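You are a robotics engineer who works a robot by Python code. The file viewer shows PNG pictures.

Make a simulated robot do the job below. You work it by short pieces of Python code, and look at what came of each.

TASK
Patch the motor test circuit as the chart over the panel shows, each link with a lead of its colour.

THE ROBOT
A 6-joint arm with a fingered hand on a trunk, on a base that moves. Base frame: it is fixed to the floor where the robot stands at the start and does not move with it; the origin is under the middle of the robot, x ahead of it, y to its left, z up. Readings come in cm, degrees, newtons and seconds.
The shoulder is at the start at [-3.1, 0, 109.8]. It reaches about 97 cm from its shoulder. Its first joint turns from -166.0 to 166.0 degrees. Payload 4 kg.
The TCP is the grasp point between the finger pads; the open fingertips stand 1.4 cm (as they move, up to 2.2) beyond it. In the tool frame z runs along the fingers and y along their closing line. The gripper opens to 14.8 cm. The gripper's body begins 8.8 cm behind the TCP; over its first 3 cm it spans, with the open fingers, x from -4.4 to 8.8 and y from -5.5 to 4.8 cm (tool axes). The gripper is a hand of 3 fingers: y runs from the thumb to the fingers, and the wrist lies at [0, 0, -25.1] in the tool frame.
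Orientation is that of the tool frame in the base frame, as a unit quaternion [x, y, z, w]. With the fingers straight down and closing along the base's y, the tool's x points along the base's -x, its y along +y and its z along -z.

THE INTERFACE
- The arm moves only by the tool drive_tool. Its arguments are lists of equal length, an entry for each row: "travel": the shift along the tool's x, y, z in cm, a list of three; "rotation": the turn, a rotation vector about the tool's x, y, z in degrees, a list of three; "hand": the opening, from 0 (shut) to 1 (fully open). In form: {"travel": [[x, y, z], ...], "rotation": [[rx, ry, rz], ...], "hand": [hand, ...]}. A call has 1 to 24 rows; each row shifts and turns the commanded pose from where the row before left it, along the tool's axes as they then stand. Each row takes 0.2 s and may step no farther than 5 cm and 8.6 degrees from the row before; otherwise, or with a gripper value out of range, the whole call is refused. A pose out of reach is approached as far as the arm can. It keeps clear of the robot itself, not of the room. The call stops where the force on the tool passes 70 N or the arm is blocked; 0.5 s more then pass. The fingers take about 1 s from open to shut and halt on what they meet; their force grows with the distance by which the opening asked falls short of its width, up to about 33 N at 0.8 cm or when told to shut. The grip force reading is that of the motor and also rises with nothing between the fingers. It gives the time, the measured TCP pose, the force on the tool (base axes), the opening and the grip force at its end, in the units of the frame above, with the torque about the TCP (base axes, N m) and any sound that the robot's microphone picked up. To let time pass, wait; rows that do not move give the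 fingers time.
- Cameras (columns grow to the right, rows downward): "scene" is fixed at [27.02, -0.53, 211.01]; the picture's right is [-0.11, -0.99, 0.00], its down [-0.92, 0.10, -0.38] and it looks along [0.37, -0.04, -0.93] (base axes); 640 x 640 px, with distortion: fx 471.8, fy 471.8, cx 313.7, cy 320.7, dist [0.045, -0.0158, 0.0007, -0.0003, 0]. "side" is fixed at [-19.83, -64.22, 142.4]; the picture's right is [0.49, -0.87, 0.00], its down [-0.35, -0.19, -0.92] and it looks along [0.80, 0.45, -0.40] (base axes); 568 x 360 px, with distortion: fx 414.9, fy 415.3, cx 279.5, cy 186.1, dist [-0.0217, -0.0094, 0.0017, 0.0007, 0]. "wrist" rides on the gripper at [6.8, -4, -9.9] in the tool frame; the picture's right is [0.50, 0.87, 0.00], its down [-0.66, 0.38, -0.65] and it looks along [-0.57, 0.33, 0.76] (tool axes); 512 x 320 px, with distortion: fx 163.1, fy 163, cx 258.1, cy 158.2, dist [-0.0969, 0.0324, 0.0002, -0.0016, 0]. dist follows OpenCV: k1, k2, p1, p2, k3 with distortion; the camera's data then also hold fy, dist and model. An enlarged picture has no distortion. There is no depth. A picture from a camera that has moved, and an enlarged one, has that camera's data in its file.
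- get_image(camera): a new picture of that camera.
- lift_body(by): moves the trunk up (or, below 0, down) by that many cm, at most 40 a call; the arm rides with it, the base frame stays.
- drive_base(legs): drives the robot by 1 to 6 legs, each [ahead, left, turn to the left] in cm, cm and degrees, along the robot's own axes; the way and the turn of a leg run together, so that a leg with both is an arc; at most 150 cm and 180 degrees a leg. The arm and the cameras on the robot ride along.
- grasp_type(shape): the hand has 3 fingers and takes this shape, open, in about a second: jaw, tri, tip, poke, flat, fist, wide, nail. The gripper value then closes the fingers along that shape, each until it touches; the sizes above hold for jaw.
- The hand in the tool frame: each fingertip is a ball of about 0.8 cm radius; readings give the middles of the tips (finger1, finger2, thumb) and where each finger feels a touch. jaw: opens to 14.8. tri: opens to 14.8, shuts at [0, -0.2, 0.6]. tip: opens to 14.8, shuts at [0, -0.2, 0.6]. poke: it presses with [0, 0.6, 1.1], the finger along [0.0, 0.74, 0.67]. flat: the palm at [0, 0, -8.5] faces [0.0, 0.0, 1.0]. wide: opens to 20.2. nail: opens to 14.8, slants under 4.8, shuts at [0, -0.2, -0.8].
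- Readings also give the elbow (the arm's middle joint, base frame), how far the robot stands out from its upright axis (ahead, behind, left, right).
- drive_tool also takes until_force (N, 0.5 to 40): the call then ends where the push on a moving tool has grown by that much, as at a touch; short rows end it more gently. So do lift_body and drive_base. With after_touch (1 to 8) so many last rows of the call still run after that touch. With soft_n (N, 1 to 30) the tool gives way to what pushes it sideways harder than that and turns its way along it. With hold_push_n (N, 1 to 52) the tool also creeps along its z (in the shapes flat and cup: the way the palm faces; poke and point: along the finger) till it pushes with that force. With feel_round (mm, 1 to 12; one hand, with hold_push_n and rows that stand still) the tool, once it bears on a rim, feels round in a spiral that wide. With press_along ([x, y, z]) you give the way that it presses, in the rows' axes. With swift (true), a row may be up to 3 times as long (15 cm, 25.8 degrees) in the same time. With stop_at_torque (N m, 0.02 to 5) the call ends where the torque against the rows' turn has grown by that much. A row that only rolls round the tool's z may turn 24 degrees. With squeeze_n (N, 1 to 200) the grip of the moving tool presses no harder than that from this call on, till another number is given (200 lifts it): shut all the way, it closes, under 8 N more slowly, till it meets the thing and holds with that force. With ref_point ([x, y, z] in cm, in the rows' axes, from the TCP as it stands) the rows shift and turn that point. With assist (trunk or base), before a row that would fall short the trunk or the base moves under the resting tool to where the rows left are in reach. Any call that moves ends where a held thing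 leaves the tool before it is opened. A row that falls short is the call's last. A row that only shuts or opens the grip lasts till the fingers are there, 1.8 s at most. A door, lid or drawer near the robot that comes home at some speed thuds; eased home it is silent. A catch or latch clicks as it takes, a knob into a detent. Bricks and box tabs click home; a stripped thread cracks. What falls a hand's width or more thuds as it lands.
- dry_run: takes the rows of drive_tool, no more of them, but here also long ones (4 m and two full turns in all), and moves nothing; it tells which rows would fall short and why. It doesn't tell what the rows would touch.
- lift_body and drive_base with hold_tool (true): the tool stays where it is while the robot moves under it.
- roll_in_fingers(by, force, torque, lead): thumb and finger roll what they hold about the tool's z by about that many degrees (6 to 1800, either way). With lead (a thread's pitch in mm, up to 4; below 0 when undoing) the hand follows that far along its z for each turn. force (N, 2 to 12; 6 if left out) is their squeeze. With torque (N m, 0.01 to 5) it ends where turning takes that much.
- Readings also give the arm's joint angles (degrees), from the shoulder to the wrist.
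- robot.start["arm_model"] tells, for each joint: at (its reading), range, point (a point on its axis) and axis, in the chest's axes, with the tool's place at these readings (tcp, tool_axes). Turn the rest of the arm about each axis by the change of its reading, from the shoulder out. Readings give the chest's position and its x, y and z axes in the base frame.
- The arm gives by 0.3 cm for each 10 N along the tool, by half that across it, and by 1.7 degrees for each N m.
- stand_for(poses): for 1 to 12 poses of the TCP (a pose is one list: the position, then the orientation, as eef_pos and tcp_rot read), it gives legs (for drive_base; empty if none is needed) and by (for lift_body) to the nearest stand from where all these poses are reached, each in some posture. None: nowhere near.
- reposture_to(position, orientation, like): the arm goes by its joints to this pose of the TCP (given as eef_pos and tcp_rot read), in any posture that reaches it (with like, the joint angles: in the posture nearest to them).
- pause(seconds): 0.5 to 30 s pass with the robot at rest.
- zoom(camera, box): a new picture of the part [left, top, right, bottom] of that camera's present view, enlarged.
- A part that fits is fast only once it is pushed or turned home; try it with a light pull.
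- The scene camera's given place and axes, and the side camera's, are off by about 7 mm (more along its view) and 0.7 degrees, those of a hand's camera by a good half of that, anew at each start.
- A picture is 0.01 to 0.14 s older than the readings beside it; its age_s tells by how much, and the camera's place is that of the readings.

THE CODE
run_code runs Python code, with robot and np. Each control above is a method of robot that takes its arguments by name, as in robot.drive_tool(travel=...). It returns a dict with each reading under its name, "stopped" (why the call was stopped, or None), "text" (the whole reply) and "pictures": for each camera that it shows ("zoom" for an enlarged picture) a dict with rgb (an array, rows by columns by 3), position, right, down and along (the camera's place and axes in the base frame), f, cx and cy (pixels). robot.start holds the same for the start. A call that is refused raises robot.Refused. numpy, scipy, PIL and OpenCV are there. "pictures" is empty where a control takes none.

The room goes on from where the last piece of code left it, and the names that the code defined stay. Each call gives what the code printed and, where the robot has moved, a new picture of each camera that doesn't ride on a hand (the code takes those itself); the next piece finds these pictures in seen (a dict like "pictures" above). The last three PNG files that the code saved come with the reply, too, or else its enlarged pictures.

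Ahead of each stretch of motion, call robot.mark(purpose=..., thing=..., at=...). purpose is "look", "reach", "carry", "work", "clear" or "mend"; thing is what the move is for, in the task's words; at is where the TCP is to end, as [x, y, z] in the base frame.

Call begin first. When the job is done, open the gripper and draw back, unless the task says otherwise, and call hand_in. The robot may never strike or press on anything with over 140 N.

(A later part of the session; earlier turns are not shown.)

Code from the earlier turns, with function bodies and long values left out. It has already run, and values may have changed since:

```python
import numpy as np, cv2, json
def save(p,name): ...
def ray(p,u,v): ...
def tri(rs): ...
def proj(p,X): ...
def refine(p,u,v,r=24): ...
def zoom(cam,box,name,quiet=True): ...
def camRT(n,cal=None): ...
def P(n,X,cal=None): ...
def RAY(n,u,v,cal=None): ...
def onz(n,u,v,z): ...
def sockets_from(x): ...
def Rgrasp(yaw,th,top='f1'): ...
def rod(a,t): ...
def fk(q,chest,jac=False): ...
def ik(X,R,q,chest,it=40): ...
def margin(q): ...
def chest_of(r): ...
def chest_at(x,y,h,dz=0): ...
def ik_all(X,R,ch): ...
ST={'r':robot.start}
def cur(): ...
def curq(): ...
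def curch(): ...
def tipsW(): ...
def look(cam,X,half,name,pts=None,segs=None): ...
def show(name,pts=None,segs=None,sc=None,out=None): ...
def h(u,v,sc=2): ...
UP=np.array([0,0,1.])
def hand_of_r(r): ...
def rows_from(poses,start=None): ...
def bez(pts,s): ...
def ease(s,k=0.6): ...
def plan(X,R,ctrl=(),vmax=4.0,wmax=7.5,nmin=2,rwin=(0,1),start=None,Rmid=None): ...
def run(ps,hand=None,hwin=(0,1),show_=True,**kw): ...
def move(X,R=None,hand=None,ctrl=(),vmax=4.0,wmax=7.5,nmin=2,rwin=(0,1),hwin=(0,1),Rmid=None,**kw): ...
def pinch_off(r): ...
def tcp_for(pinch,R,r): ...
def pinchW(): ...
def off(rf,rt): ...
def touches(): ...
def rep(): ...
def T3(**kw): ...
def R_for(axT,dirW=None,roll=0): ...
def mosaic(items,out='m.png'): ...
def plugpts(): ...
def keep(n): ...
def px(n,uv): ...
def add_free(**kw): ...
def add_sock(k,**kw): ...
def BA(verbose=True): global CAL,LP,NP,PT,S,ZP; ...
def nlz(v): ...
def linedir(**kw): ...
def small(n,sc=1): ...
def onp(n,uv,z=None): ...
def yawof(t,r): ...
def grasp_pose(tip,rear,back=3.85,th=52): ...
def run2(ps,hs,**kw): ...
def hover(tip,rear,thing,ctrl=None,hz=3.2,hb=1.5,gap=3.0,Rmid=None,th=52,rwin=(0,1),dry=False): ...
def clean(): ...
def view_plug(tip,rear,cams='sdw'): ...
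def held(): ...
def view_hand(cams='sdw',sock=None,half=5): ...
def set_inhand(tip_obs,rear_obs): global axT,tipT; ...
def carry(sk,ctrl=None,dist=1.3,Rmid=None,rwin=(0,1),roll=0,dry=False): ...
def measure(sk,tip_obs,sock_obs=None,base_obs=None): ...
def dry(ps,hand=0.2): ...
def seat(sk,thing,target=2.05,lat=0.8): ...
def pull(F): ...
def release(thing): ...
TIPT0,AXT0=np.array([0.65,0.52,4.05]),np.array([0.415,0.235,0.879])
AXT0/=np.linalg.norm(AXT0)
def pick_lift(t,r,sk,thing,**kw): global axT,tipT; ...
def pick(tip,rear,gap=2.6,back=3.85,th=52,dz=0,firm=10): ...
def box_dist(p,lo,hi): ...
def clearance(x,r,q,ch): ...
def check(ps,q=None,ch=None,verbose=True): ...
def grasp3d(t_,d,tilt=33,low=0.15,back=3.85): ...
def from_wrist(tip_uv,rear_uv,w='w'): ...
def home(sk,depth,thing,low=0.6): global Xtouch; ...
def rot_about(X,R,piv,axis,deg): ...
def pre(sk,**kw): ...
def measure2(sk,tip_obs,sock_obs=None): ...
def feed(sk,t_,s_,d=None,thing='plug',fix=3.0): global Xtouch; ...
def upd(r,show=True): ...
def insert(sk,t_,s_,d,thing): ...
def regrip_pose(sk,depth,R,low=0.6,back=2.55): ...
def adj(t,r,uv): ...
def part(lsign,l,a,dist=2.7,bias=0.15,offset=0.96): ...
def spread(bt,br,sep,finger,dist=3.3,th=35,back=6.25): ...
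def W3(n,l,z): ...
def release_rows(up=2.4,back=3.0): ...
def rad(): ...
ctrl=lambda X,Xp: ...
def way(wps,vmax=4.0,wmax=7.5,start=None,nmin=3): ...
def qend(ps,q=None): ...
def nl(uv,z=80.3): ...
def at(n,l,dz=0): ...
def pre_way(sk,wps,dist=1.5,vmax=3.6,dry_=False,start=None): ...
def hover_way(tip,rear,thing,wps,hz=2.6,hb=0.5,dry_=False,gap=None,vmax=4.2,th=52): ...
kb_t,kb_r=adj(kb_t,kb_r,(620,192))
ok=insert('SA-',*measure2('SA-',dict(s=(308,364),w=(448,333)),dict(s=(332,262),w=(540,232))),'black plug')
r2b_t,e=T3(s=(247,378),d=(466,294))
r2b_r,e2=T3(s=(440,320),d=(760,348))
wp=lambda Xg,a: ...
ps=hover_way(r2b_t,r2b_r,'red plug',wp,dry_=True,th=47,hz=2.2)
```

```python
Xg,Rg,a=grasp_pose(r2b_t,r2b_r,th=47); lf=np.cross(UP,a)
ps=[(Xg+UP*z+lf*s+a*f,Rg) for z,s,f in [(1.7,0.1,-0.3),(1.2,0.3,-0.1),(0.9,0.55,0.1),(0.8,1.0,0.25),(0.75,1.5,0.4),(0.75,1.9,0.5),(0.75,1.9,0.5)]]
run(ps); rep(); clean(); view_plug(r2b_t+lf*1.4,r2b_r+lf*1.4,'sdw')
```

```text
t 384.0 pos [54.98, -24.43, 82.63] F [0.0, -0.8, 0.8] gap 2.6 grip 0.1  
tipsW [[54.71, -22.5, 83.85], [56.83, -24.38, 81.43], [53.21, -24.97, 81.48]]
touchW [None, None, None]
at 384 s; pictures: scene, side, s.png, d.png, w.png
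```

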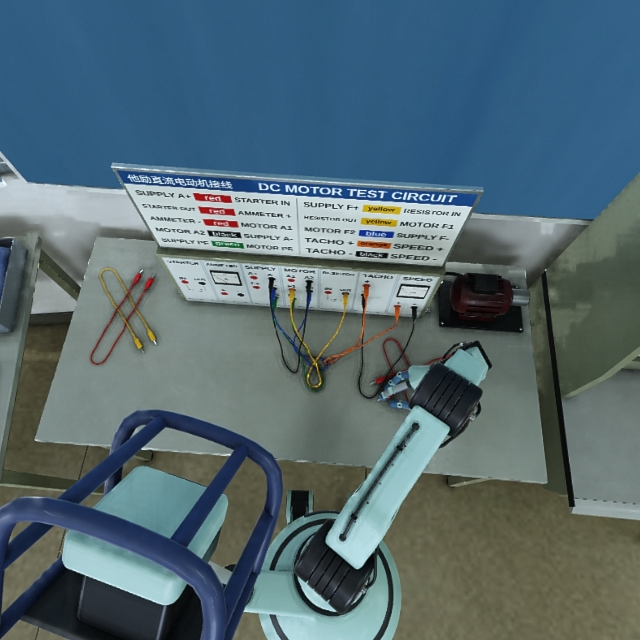

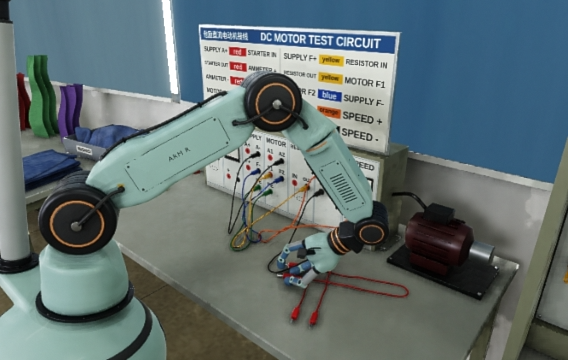

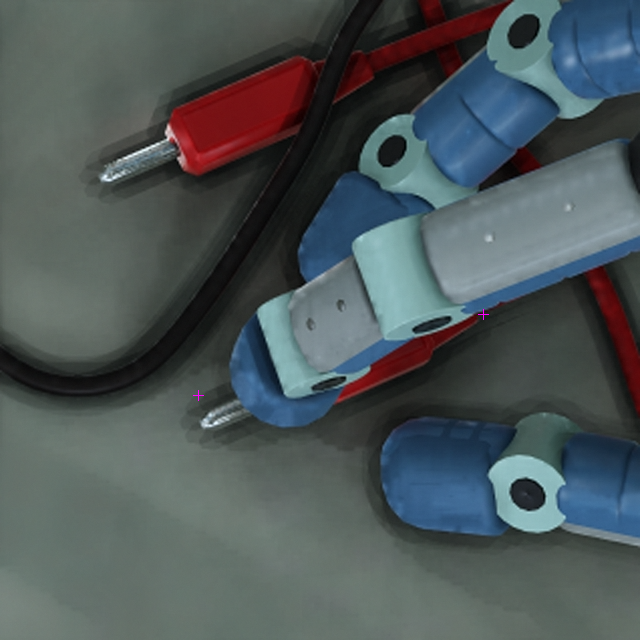

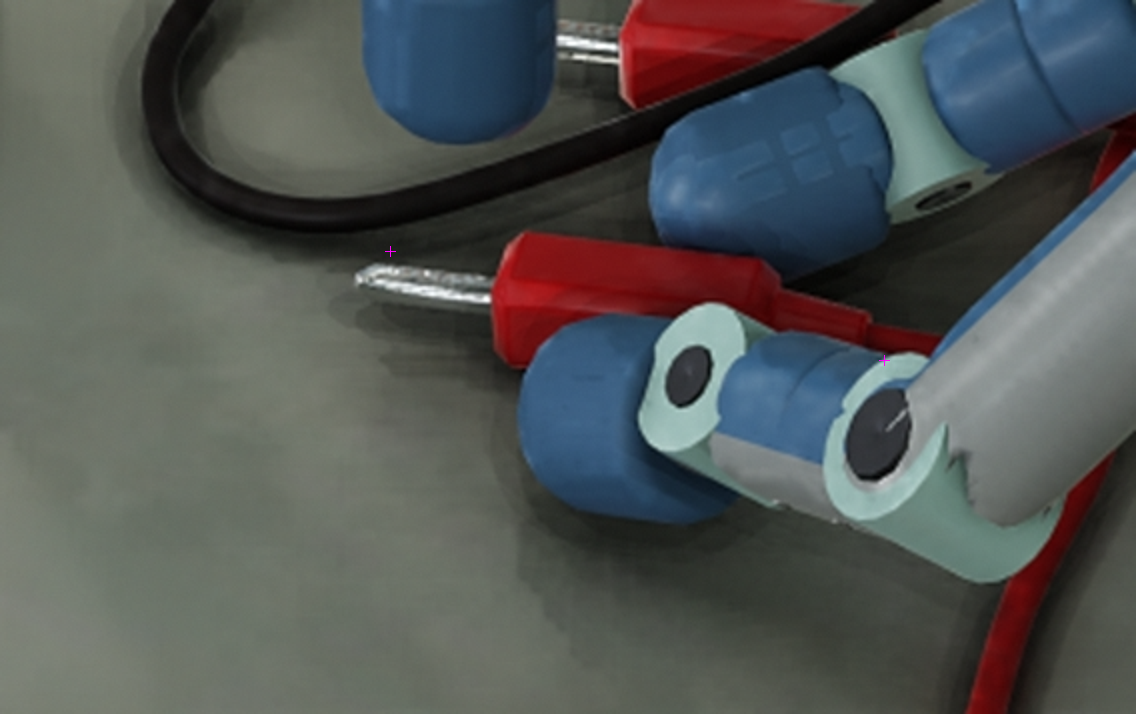

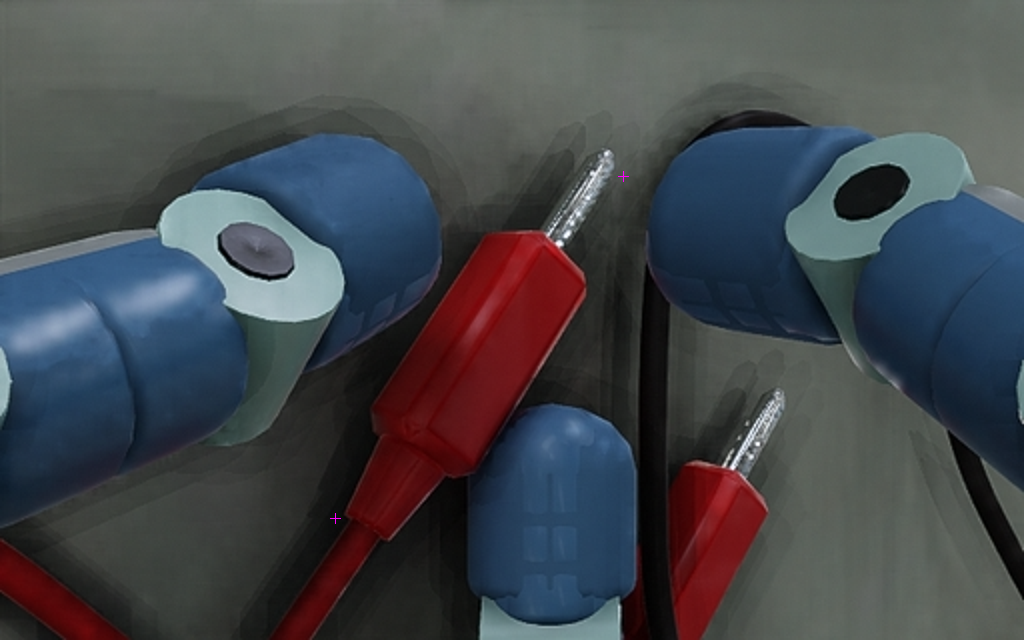

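```python
r2b_t,e=T3(s=(202,427),d=(355,278),w=(610,151)); r2b_r=onp('w',(367,529),80.9); print(nlz(r2b_t).round(2),e,nlz(r2b_r).round(2),np.linalg.norm(r2b_t-r2b_r),yawof(r2b_t,r2b_r))
r2b_t[2]=ZP; r2b_r[2]=ZP
Xg,Rg,a=grasp_pose(r2b_t,r2b_r,th=47)
lift=way([(Xg-a*1+UP*3,Rg),(W3(59,-23,99),Rgrasp(68,54)),(W3(60,-29,121),Rgrasp(35,64)),(W3(59,-24,141),Rgrasp(22,72))],start=(Xg,Rg)); check(lift); q1=qend(lift)
Ri=R_for(AXT0); Xp=S['AM+']-NP*1.5-Ri@TIPT0
tr_=way([(W3(55,-7,141),Rgrasp(42,72)),(W3(55,4,133),Rgrasp(58,72)),(W3(58,16,116),Rgrasp(58,66)),(W3(65,28,99),Rgrasp(22,58)),(Xp-NP*4+UP*1.5,Ri),(Xp,Ri)],start=lift[-1]); check(tr_,q1)
q=curq()
for x,r in (lift+tr_)[::3]:
    q,e=ik(x,r,q,curch()); print(nlz(x).round(0),q.round(0))
dry(lift[::3]+tr_[:18])
```

```text
[ 57.42 -10.17  80.68] [np.float64(0.07832042520066887), np.float64(0.09112716419468776), np.float64(0.13556286420501956)] [ 60.13 -15.15  80.9 ] 5.672926154018459 107.31346933859491
plan: n 21 err 0.0 margin 9 maxstep 6 min|J6| 81 q [  69.    3.   87. -101. -102.  144.] clear (np.float64(5.3), 'table:2', 0)
plan: n 28 err 0.0 margin 4 maxstep 22 min|J6| 37 q [-43.  47. 100.  59. -49.  30.] clear (np.float64(8.6), 'table:2', 27)
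[ 59. -14.  83.] [  31.   52.   84. -154.  -81.   74.]
[ 60. -17.  90.] [  37.   46.   85. -149.  -87.   80.]
[ 59. -22.  97.] [  48.   40.   88. -139.  -91.   88.]
[ 59. -26. 106.] [  56.   33.   89. -130.  -96.   98.]
[ 60. -29. 117.] [  63.   25.   88. -119. -100.  113.]
[ 60. -28. 128.] [  66.   15.   87. -110. -101.  127.]
[ 59. -25. 138.] [  69.    5.   87. -103. -102.  140.]
[ 59. -23. 141.] [  69.    2.   87. -101. -102.  144.]
[ 56. -14. 142.] [  65.   -6.   94. -102. -109.  142.]
[ 55.  -3. 139.] [  54.  -14.  105. -104. -109.  136.]
[ 55.   5. 132.] [  37.  -15.  117. -108. -100.  126.]
[ 56.  12. 122.] [  22.  -14.  129. -106.  -81.  118.]
[ 59.  18. 113.] [  6.  -8. 138. -92. -58. 107.]
[ 63.  24. 104.] [-17.   3. 143. -39. -38.  77.]
[67. 31. 96.] [-37.  21. 134.  19. -43.  47.]
[72. 35. 91.] [-46.  40. 112.  55. -51.  35.]
[78. 36. 88.] [-43.  47. 100.  59. -49.  30.]
would fall short: row 8, 9, 10, 11, 12, 13 (row 8: the arm would meet the robot's body; short by 5.0 cm and 5.0 degrees; another posture of the arm reaches the last pose; with assist the robot looks for a place from which the rows are in reach)
fingertips at the last pose, as now bent (base frame): [[65.4, 10.6, 108.3], [65.4, 8.2, 105.4], [63.0, 11.0, 105.5]]
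at 384 s; pictures: scene, side
```

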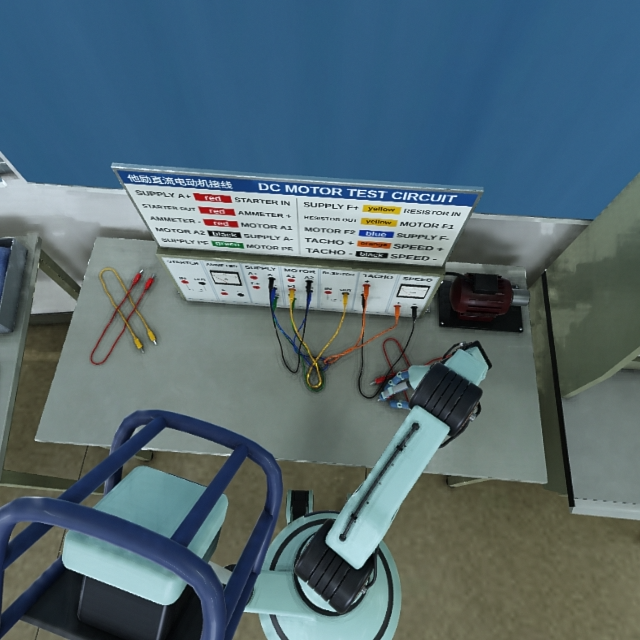

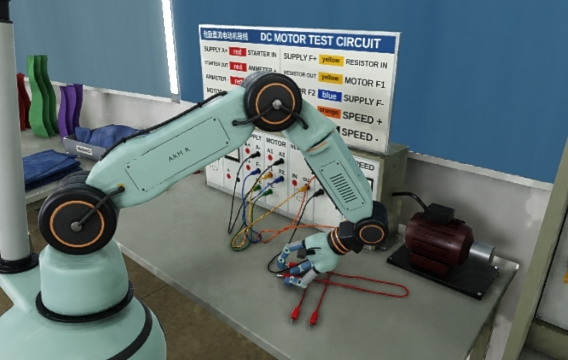

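```python
def dry_txt(ps):
    tr,ro=rows_from(ps); return robot.dry_run(travel=tr,rotation=ro,hand=[0.1]*len(tr))['text'].split('\n')[0][:110]
def variant(w,show=False):
    t=way(w+[(Xp-NP*4+UP*1.5,Ri),(Xp,Ri)],start=lift[-1]); ok=check(t,q1); pp=[lift[6],lift[13],lift[-1]]+t[1::2][:20]
    s=dry_txt(pp); print(s)
    if show:
        q=q1
        for i,(x,r) in enumerate(pp[3:]):
            q,e=ik(x,r,q,curch()); print(i+4,nlz(x).round(0),q.round(0))
    return t
t=variant([(W3(58,-10,139),Rgrasp(42,66)),(W3(57,-1,128),Rgrasp(62,62)),(W3(59,13,113),Rgrasp(62,60)),(W3(67,28,99),Rgrasp(25,57))],True)
t=variant([(W3(56,-12,139),Rgrasp(42,64)),(W3(55,-3,127),Rgrasp(65,60)),(W3(58,13,112),Rgrasp(68,58)),(W3(67,28,98),Rgrasp(25,57))],True)
```

```text
plan: n 28 err 0.0 margin 8 maxstep 22 min|J6| 33 q [-43.  47. 100.  59. -49.  30.] clear (np.float64(8.6), 'table:2', 27)
every row is in reach
4 [ 59. -21. 141.] [  67.    0.   88. -102. -103.  143.]
5 [ 58. -14. 140.] [  61.   -4.   91. -106. -106.  142.]
6 [ 58.  -8. 137.] [  53.   -7.   96. -111. -106.  136.]
7 [ 57.  -3. 131.] [  44.   -6.  104. -117. -104.  126.]
8 [ 57.   2. 125.] [  36.   -7.  113. -119.  -96.  119.]
9 [ 57.   7. 119.] [  27.   -7.  123. -116.  -84.  115.]
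10 [ 59.  12. 114.] [  17.   -4.  128. -111.  -72.  111.]
11 [ 61.  17. 109.] [  4.  -2. 135. -94. -54. 106.]
12 [ 64.  22. 104.] [-10.   4. 138. -62. -38.  90.]
13 [ 67.  27. 100.] [-25.  13. 136. -18. -33.  64.]
14 [68. 32. 96.] [-37.  24. 130.  20. -41.  46.]
15 [71. 35. 92.] [-45.  35. 119.  46. -48.  38.]
16 [75. 36. 89.] [-45.  44. 105.  60. -51.  31.]
17 [78. 36. 88.] [-43.  47. 100.  59. -49.  30.]
plan: n 29 err 0.0 margin 4 maxstep 22 min|J6| 35 q [-43.  47. 100.  59. -49.  30.] clear (np.float64(8.6), 'table:2', 28)
every row is in reach
4 [ 58. -21. 141.] [  68.    0.   88. -103. -104.  143.]
5 [ 57. -14. 140.] [  63.   -4.   90. -108. -110.  140.]
6 [ 55.  -9. 136.] [  56.   -6.   96. -114. -111.  132.]
7 [ 55.  -5. 130.] [  47.   -5.  104. -121. -108.  121.]
8 [ 55.  -0. 124.] [  39.   -5.  113. -123.  -99.  115.]
9 [ 56.   5. 119.] [  30.   -6.  121. -121.  -88.  112.]
10 [ 57.  11. 114.] [  19.   -4.  126. -117.  -77.  110.]
11 [ 59.  16. 109.] [   8.   -1.  131. -105.  -61.  108.]
12 [ 63.  21. 105.] [ -5.   3. 137. -78. -43.  97.]
13 [ 66.  25. 100.] [-19.  11. 137. -36. -35.  74.]
14 [68. 30. 96.] [-32.  20. 133.   5. -39.  52.]
15 [69. 33. 93.] [-42.  30. 125.  35. -46.  42.]
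16 [73. 35. 90.] [-46.  40. 111.  56. -51.  34.]
17 [77. 36. 89.] [-44.  46. 101.  59. -49.  30.]
at 384 s; pictures: scene, side
```

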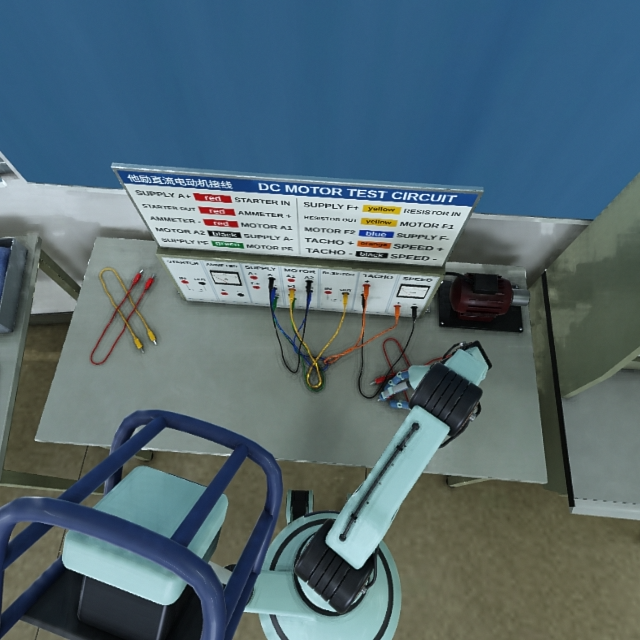

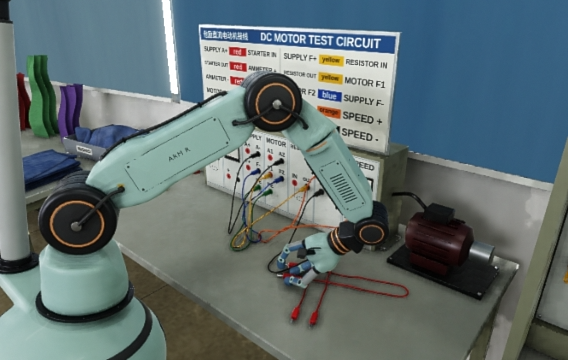

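```python
if pick_lift(r2b_t,r2b_r,'AM+','red plug',firm=17,gap=2.6,th=47):
    lift=way([(Xg-a*1+UP*3,Rg),(W3(59,-23,99),Rgrasp(68,54)),(W3(60,-29,121),Rgrasp(35,64)),(W3(59,-24,140),Rgrasp(24,70))],vmax=3.6); assert check(lift)
    r=run(lift); print(r['finger_gap'],r['grip_force'])
    clean(); look('side',W3(60,-22,100),45,'d'); look('scene',W3(60,-20,81),24,'s')
```

```text
t 384.9 pos [55.45, -24.91, 82.1] F [-0.3, 0.1, 1.7] gap 2.57 grip 0.0  
t 386.6 pos [55.42, -24.68, 81.8] F [-1.0, -0.4, 6.4] gap 1.09 grip 2.6  
tipsW [[55.2, -23.86, 82.03], [56.68, -24.28, 80.96], [54.4, -25.11, 81.01]]
touchW [[54.88, -23.35, 81.15], [56.22, -24.38, 80.96], [54.59, -24.84, 80.44]]
t 387.3 pos [55.42, -24.69, 81.7] F [-0.8, 1.7, 8.0] gap 1.1 grip 17.3  
tipsW [[55.18, -24.01, 81.77], [56.49, -24.31, 81.11], [54.54, -25.03, 81.03]]
touchW [[54.96, -23.48, 81.14], [56.12, -24.43, 80.99], [54.97, -24.95, 81.05]]
err [0.07 0.03 0.02]
picked True
plan: n 22 err 0.0 margin 9 maxstep 5 min|J6| 81 q [  69.    4.   85. -103. -102.  143.] clear (np.float64(5.1), 'table:2', 0)
t 388.5 pos [55.93, -25.77, 84.81] F [1.0, 0.2, -0.3] gap 0.0 grip 1.5  stopped in row 4: the held thing left the tool; the commanded pose is now the measured one
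0.0 1.5
at 388 s; pictures: scene, side, d.png, s.png
```

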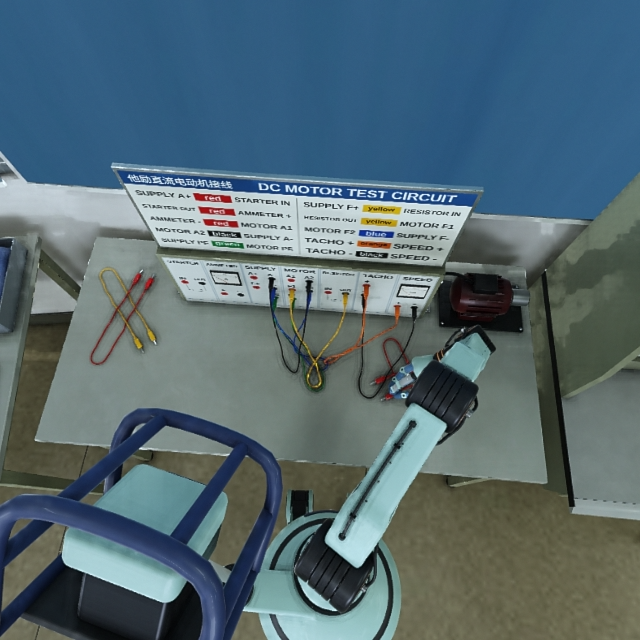

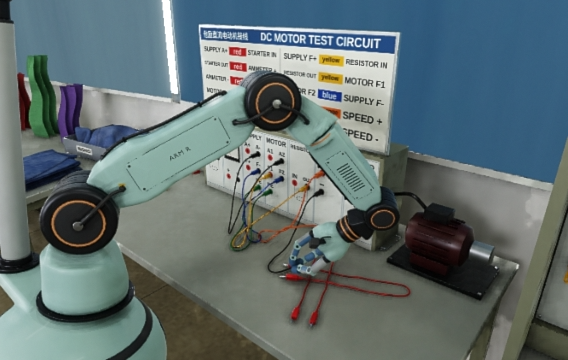

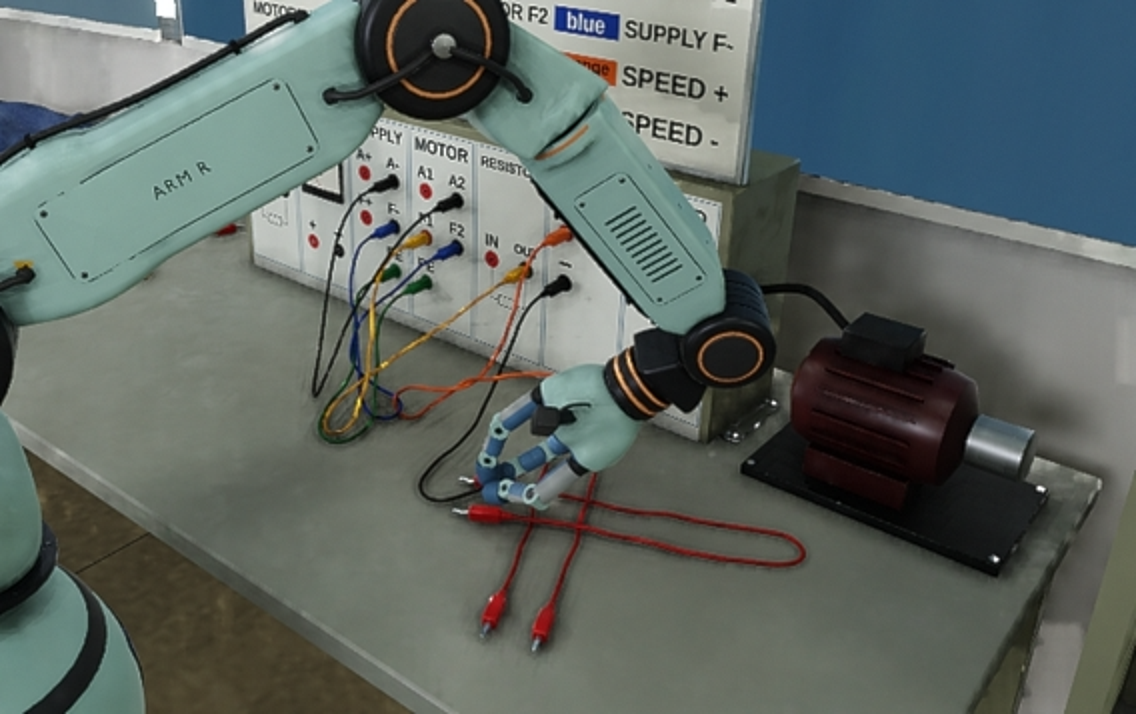

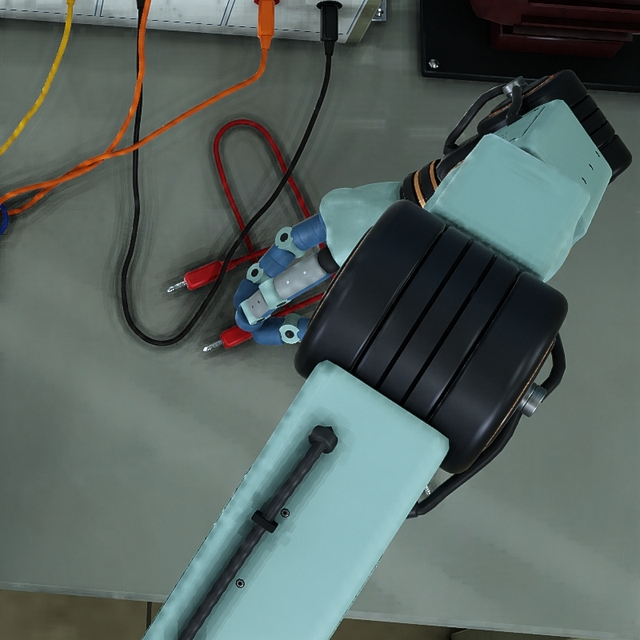

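```python
clean(); view_plug(r2b_t,r2b_r,'sdw')
```

```text
at 388 s; pictures: s.png, d.png, w.png
```

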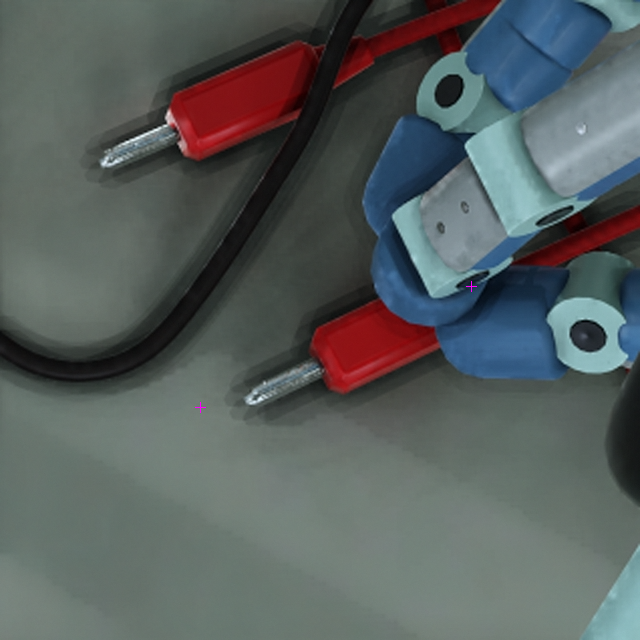

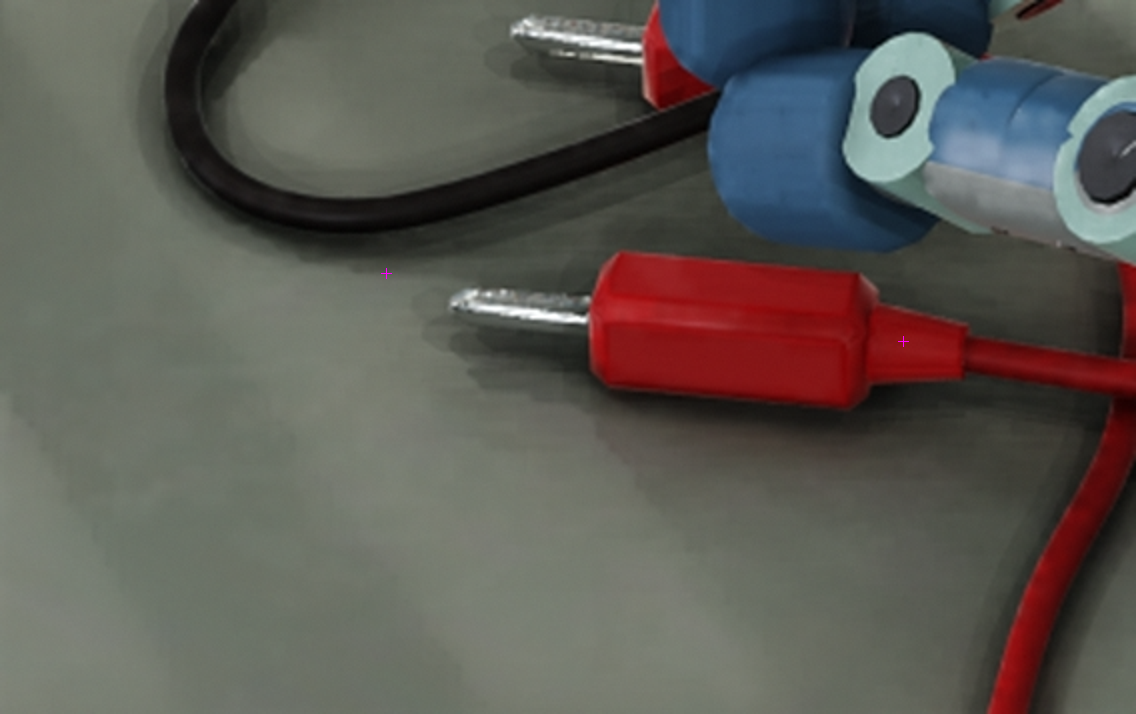

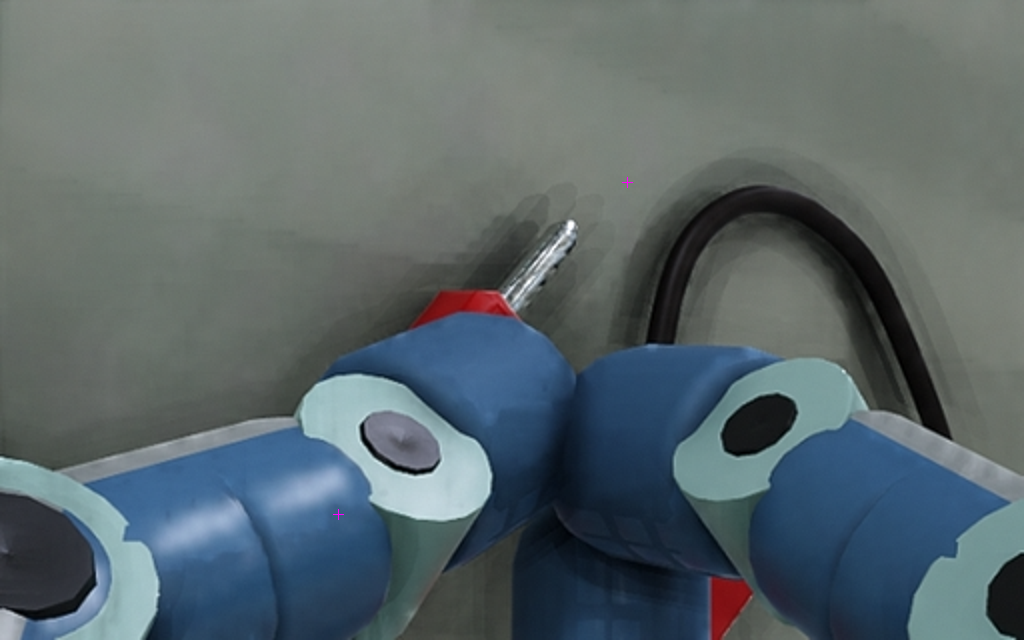

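```python
r2b_t,e=T3(s=(246,402),d=(451,303),w=(573,222)); r2b_r=onp('d',(966,352),80.9); print(nlz(r2b_t).round(2),np.round(e,2),nlz(r2b_r).round(2),np.linalg.norm(r2b_t-r2b_r),yawof(r2b_t,r2b_r))
r2b_t[2]=ZP; r2b_r[2]=ZP
Xg,Rg,a=grasp_pose(r2b_t,r2b_r); X,R=cur()
robot.mark(purpose='mend',thing='red plug that slipped',at=Xg.tolist())
ps=plan(Xg+UP*2.0,Rg,vmax=1,wmax=3,nmin=4); ps.append(ps[-1])
r=run2(ps,[2.8/14.8]*len(ps),squeeze_n=200)
if r['stopped']:
    ps=plan(Xg+UP*2.0,Rg,vmax=1,wmax=3,nmin=4); r=run2(ps,[2.8/14.8]*len(ps),squeeze_n=200)
print(rad())
if min(rad())>1.95:
    ok=pick(r2b_t,r2b_r,gap=2.8,firm=17,dz=-0.04); print(ok)
    clean(); view_plug(r2b_t,r2b_r,'sdw')
```

```text
[ 57.66 -10.99  80.59] [0.05 0.07 0.08] [ 60.23 -15.91  80.9 ] 5.5590821042956255 106.42069302393148
t 389.7 pos [55.33, -25.86, 83.53] F [0.8, 0.3, -0.2] gap 2.81 grip 0.0  
[2.23, 2.14, 2.22]
t 390.7 pos [55.6, -25.69, 82.28] F [-0.4, -0.7, 0.3] gap 2.82 grip 0.1  
t 392.4 pos [55.31, -25.65, 81.58] F [-0.5, -0.3, 7.6] gap 0.92 grip 2.8  
tipsW [[55.13, -24.85, 81.83], [56.61, -25.06, 80.8], [54.26, -25.94, 80.86]]
touchW [[54.87, -24.61, 81.13], [56.48, -25.31, 80.52], [54.54, -25.5, 80.17]]
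t 393.1 pos [55.33, -25.5, 81.83] F [-0.1, 1.2, 7.0] gap 1.06 grip 17.0  
tipsW [[55.11, -24.65, 82.05], [56.57, -25.0, 81.05], [54.47, -25.76, 81.18]]
touchW [[54.89, -24.23, 81.41], [56.04, -25.25, 81.11], [54.96, -25.54, 81.28]]
err [0.23 0.11 0.19]
False
at 393 s; pictures: scene, side, s.png, d.png, w.png
```

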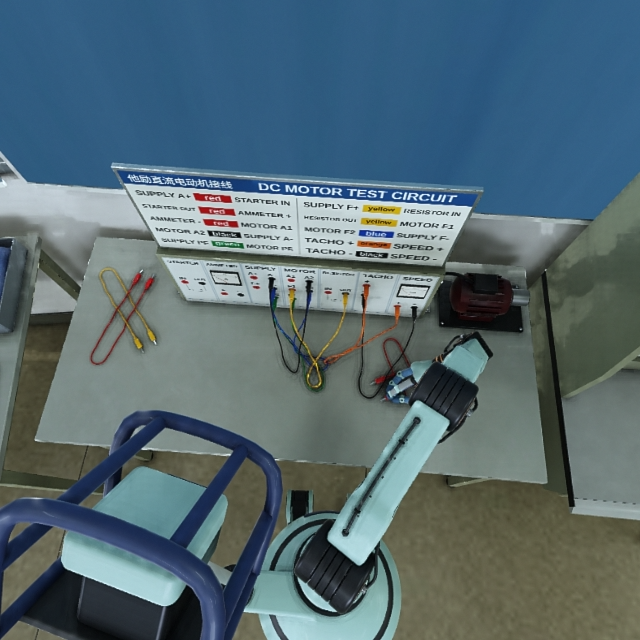

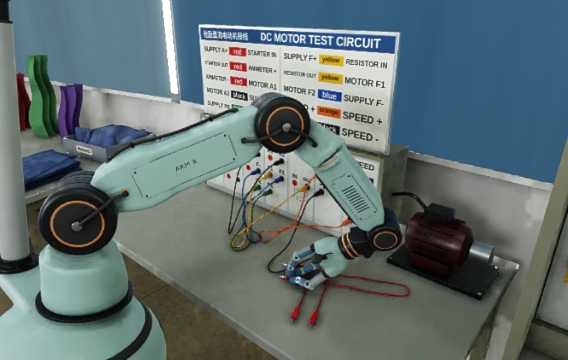

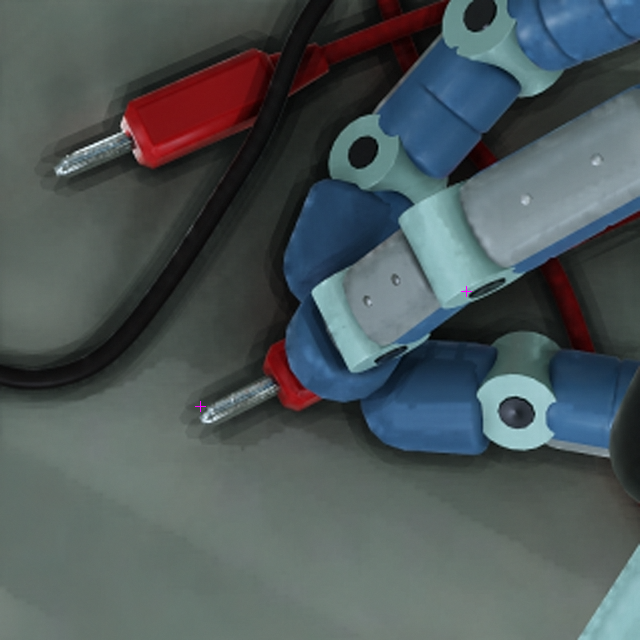

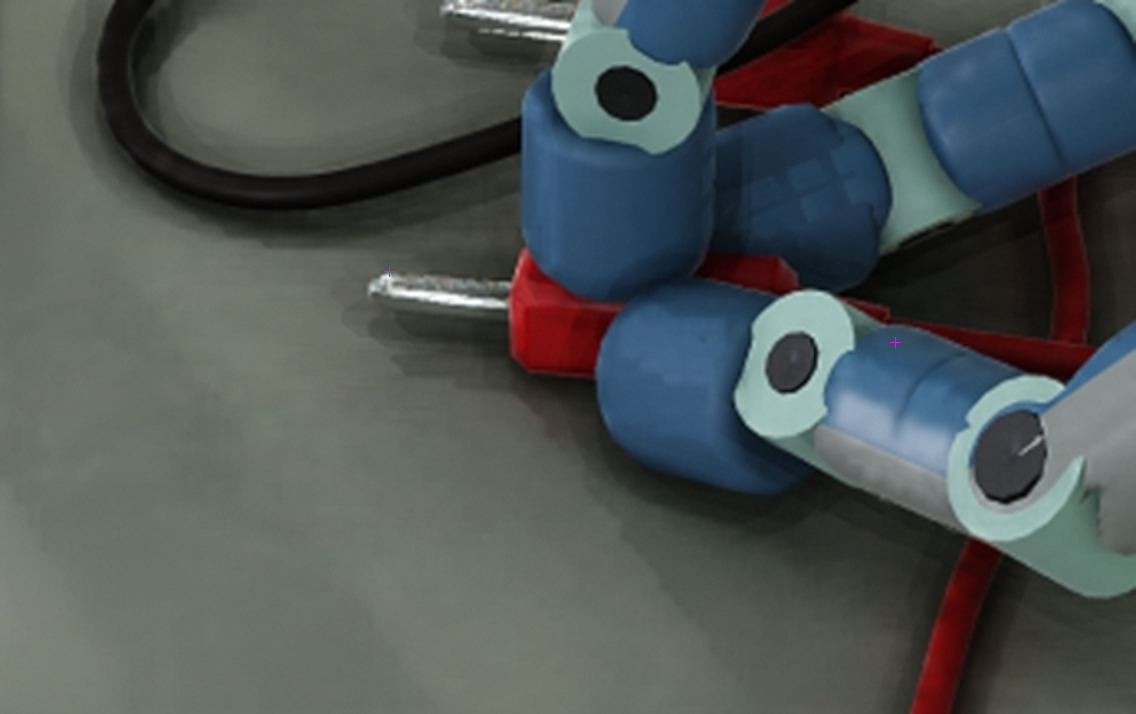

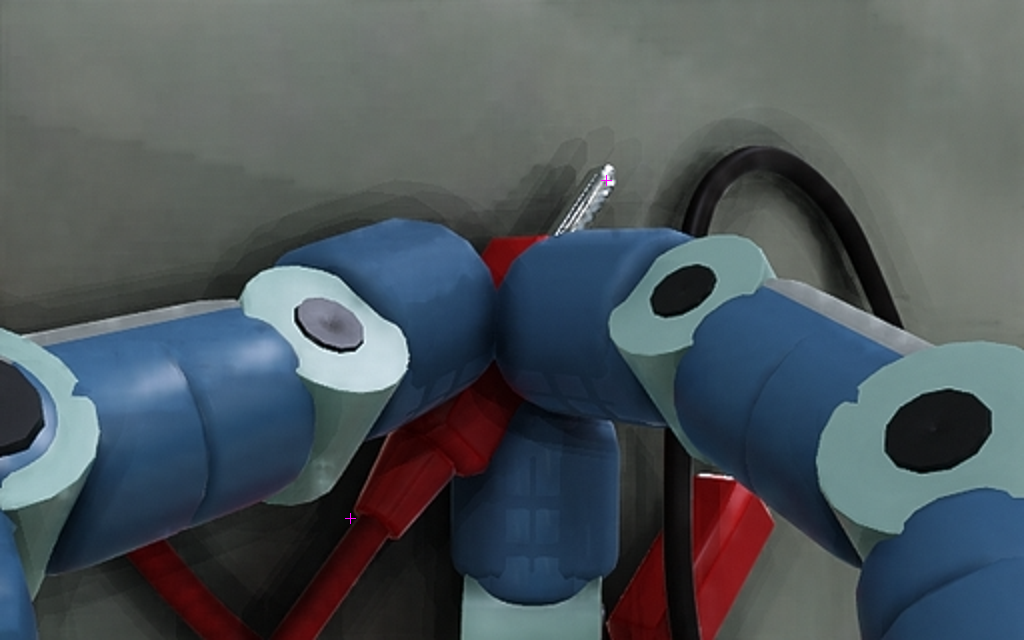

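```python
t_,e=T3(s=(201,421),d=(369,288),w=(611,167)); print(nlz(t_).round(2),np.round(e,2))
print(nlz(onp('w',(376,524),80.9)).round(2),[nlz(t).round(2) for t in tipsW()])
from_wrist((611,167),(376,524))
print(ST['r']['text'])
```

```text
[ 57.42 -10.97  80.72] [0.05 0.08 0.11]
[ 60.36 -15.73  80.9 ] [array([ 58.85, -13.45,  82.05]), array([ 60.35, -13.51,  81.05]), array([ 58.44, -14.67,  81.18])]
tip [ 57.51 -10.9   80.75] rear [ 60.36 -15.72  80.88] behind 3.71 side tips above axis [np.float64(0.26), np.float64(0.3)] tilt 36.3 side 3.0
t: 393.1
eef_pos: [55.33, -25.5, 81.83]
tcp_rot: [0.333, 0.834, 0.347, -0.273]
contact_force: [-0.1, 1.2, 7.0]
mean force: [-0.97, 0.37, 7.54]
torque: [0.17, 0.07, 0.04]
finger_gap: 1.06
grip_force: 17.0
shape: jaw
fingertips: [[0.6, 0.38, 0.56], [-1.13, 0.88, 0.58], [0.0, -1.04, 0.39]]
touch: [[0.45, 0.19, 1.32], [-0.85, 0.38, 0.47], [-0.16, -0.52, 0.39]]
joint angles: [32.1, 57.1, 0.0, 78.8, -153.2, -86.8, 74.3]
elbow: [45.36, -27.0, 122.42]
joints allow a turn about the tool's z of: [90.0, -240.0]
trunk travel left (down, up): [-25.0, 6.7]
robot x, y, heading: [21.61, -4.09, -11.4]
stands out: [53.0, 29.3, 34.9, 38.6]
chest position: [15.69, -2.8, 110.28]
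chest axes: [[0.969, -0.1934, -0.1537], [0.1957, 0.9807, -0.0002], [0.1508, -0.0299, 0.9881]]
at 393 s; pictures: none, as the robot has not moved
```

```python
tipT,axT=TIPT0.copy(),AXT0.copy()
robot.mark(purpose='carry',thing='red plug to AMMETER +',at=(S['AM+']-NP*2.2+UP).tolist())
X,R=cur()
lift=way([(X+UP*4,R),(W3(59,-20,99),Rgrasp(72,55)),(W3(60,-28,121),Rgrasp(35,64)),(W3(59,-24,140),Rgrasp(24,70))],vmax=3.6); assert check(lift)
r=run(lift); print(r['finger_gap'],r['grip_force'])
clean(); look('side',W3(60,-22,100),45,'d'); look('scene',W3(60,-20,81),24,'s')
```

```text
plan: n 21 err 0.0 margin 11 maxstep 5 min|J6| 87 q [  69.    4.   85. -103. -102.  143.] clear (np.float64(4.6), 'table:2', 0)
t 397.7 pos [53.12, -34.79, 139.68] F [-0.1, 0.5, -0.2] gap 1.1 grip 12.4  
1.1 12.4
at 401 s; pictures: scene, side, d.png, s.png
```

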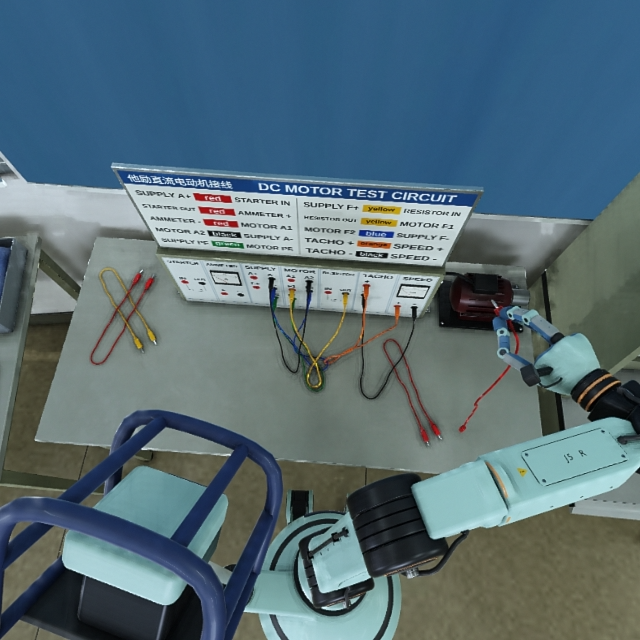

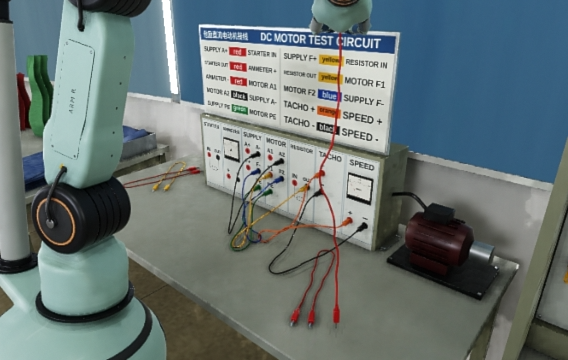

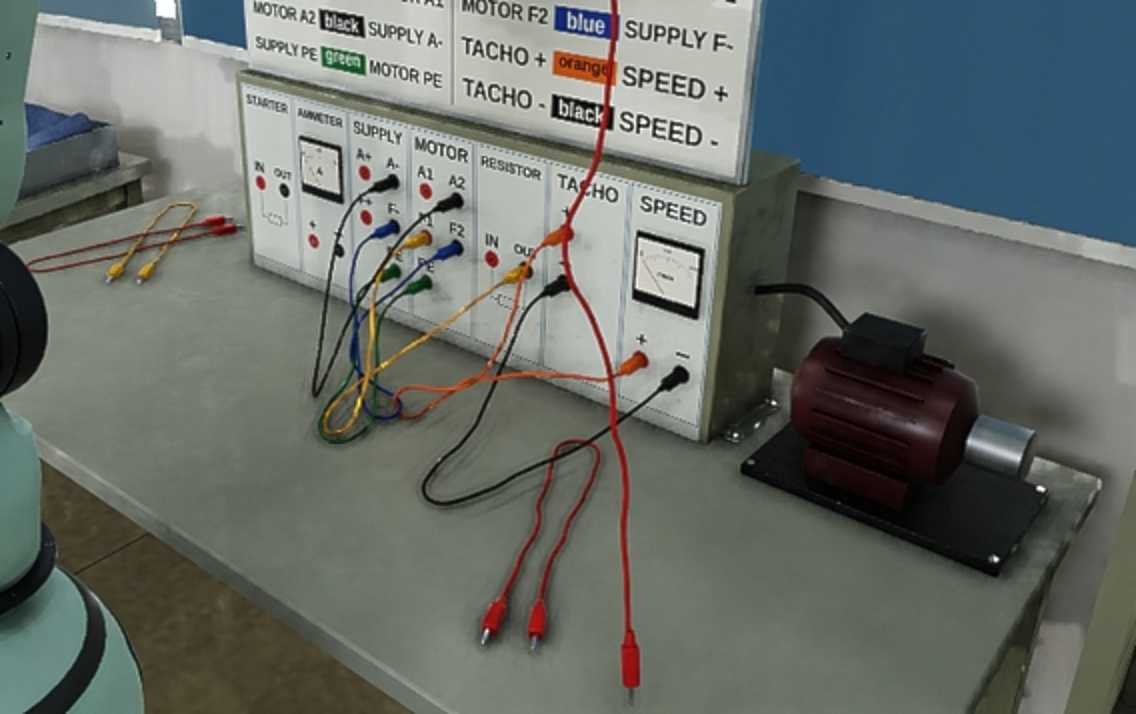

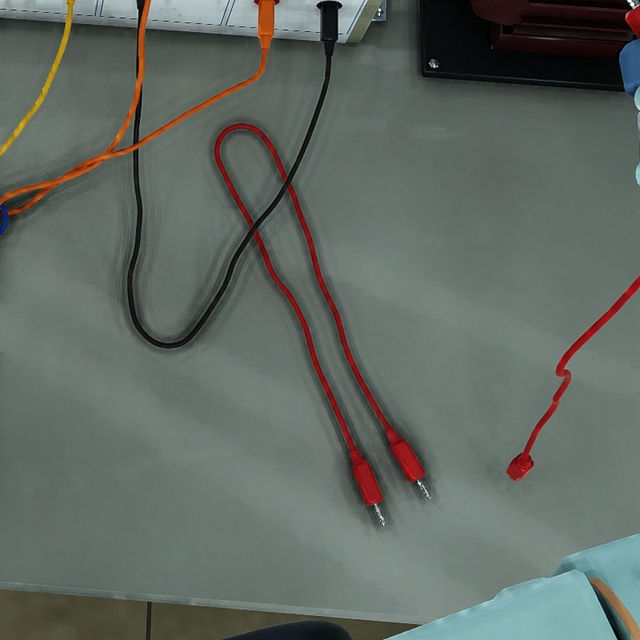

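```python
p,e=T3(s=(514,479),d=(632,702)); print(nlz(p).round(1),e)
clean(); look('side',W3(52,-30,83),14,'d'); look('scene',W3(52,-30,83),14,'s'); print(nlz(cur()[0]))
```

```text
[ 50.7 -34.6  78. ] [np.float64(0.2840702183885543), np.float64(0.28407021838855506)]
[ 58.87644735 -23.7832388  139.68      ]
at 405 s; pictures: d.png, s.png
```

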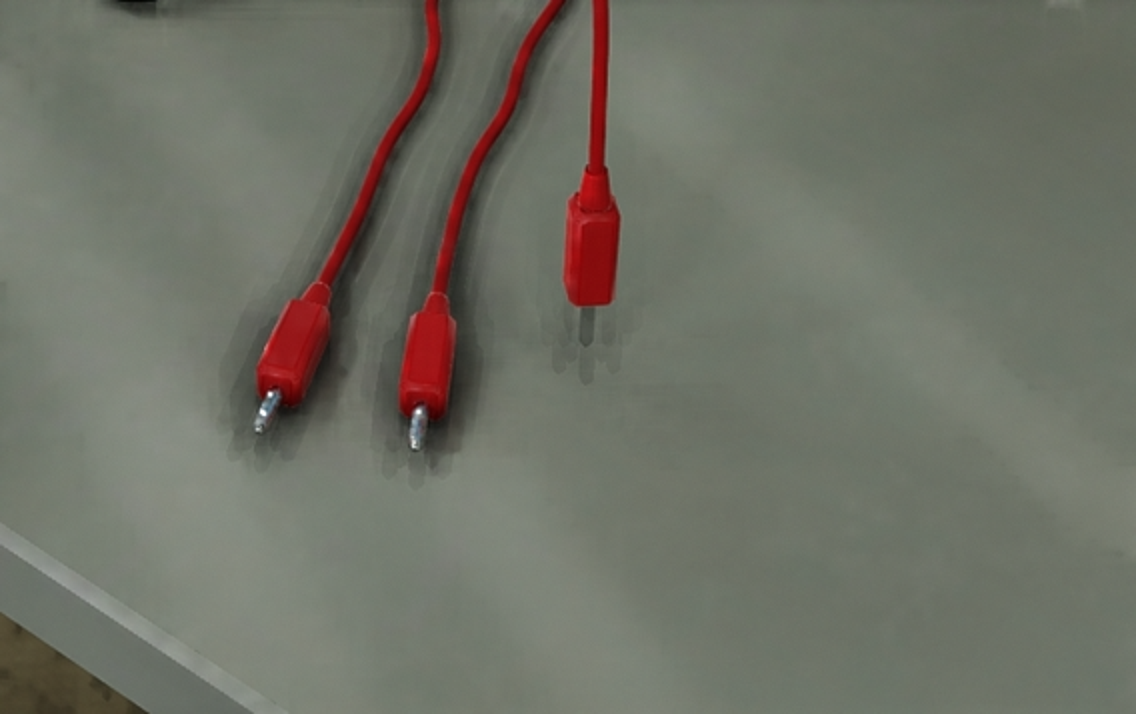

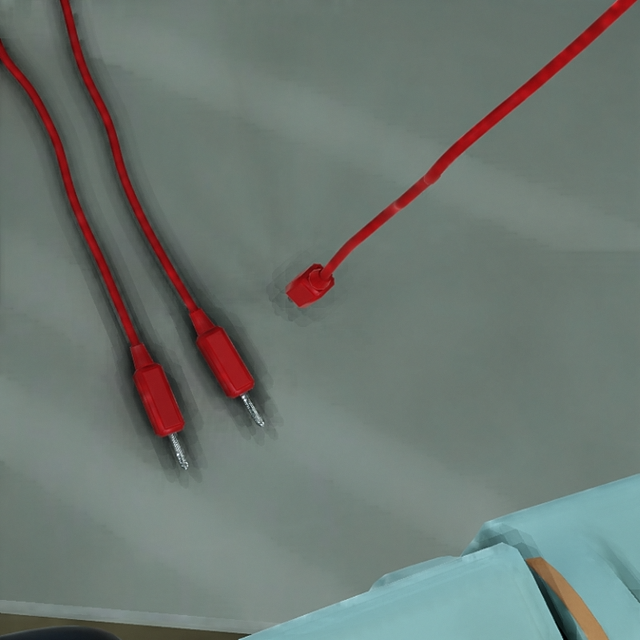

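```python
wp=lambda Xp:[(W3(58,-18,142),Rgrasp(32,67)),(W3(57,-9,140),Rgrasp(48,63)),(W3(55.5,-1,127),Rgrasp(66,60)),(W3(58,13,112),Rgrasp(68,58)),(W3(67,28,98),Rgrasp(25,57)),(Xp-NP*4+UP*1.5,None)]
t=pre_way('AM+',wp,dry_=True); print(dry_txt(t[:24]))
q=curq()
for i,(x,r) in enumerate(t[:14]):
    q,e=ik(x,r,q,curch()); print(i+1,nlz(x).round(0),q.round(0))
```

```text
plan: n 32 err 0.0 margin 4 maxstep 21 min|J6| 35 q [-43.  47. 100.  59. -49.  30.] clear (np.float64(8.6), 'table:2', 30)
every row is in reach
1 [ 59. -23. 140.] [  69.    3.   86. -103. -103.  142.]
2 [ 58. -21. 141.] [  68.    2.   85. -104. -105.  143.]
3 [ 58. -18. 142.] [  66.   -0.   84. -105. -107.  145.]
4 [ 58. -15. 142.] [  63.   -2.   84. -107. -110.  144.]
5 [ 57. -12. 141.] [  59.   -3.   86. -109. -111.  142.]
6 [ 57.  -9. 140.] [  55.   -5.   89. -112. -111.  139.]
7 [ 57.  -6. 137.] [  51.   -6.   93. -114. -110.  135.]
8 [ 56.  -5. 135.] [  48.   -7.   98. -117. -109.  130.]
9 [ 56.  -3. 131.] [  45.   -6.  102. -119. -107.  125.]
10 [ 56.  -2. 128.] [  41.   -6.  106. -122. -105.  120.]
11 [ 55.   0. 125.] [  38.   -6.  110. -123. -101.  117.]
12 [ 55.   2. 122.] [  35.   -6.  115. -123.  -96.  115.]
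13 [ 56.   4. 120.] [  31.   -6.  119. -122.  -91.  113.]
14 [ 56.   7. 118.] [  26.   -6.  122. -120.  -85.  112.]
at 405 s; pictures: scene, side
```

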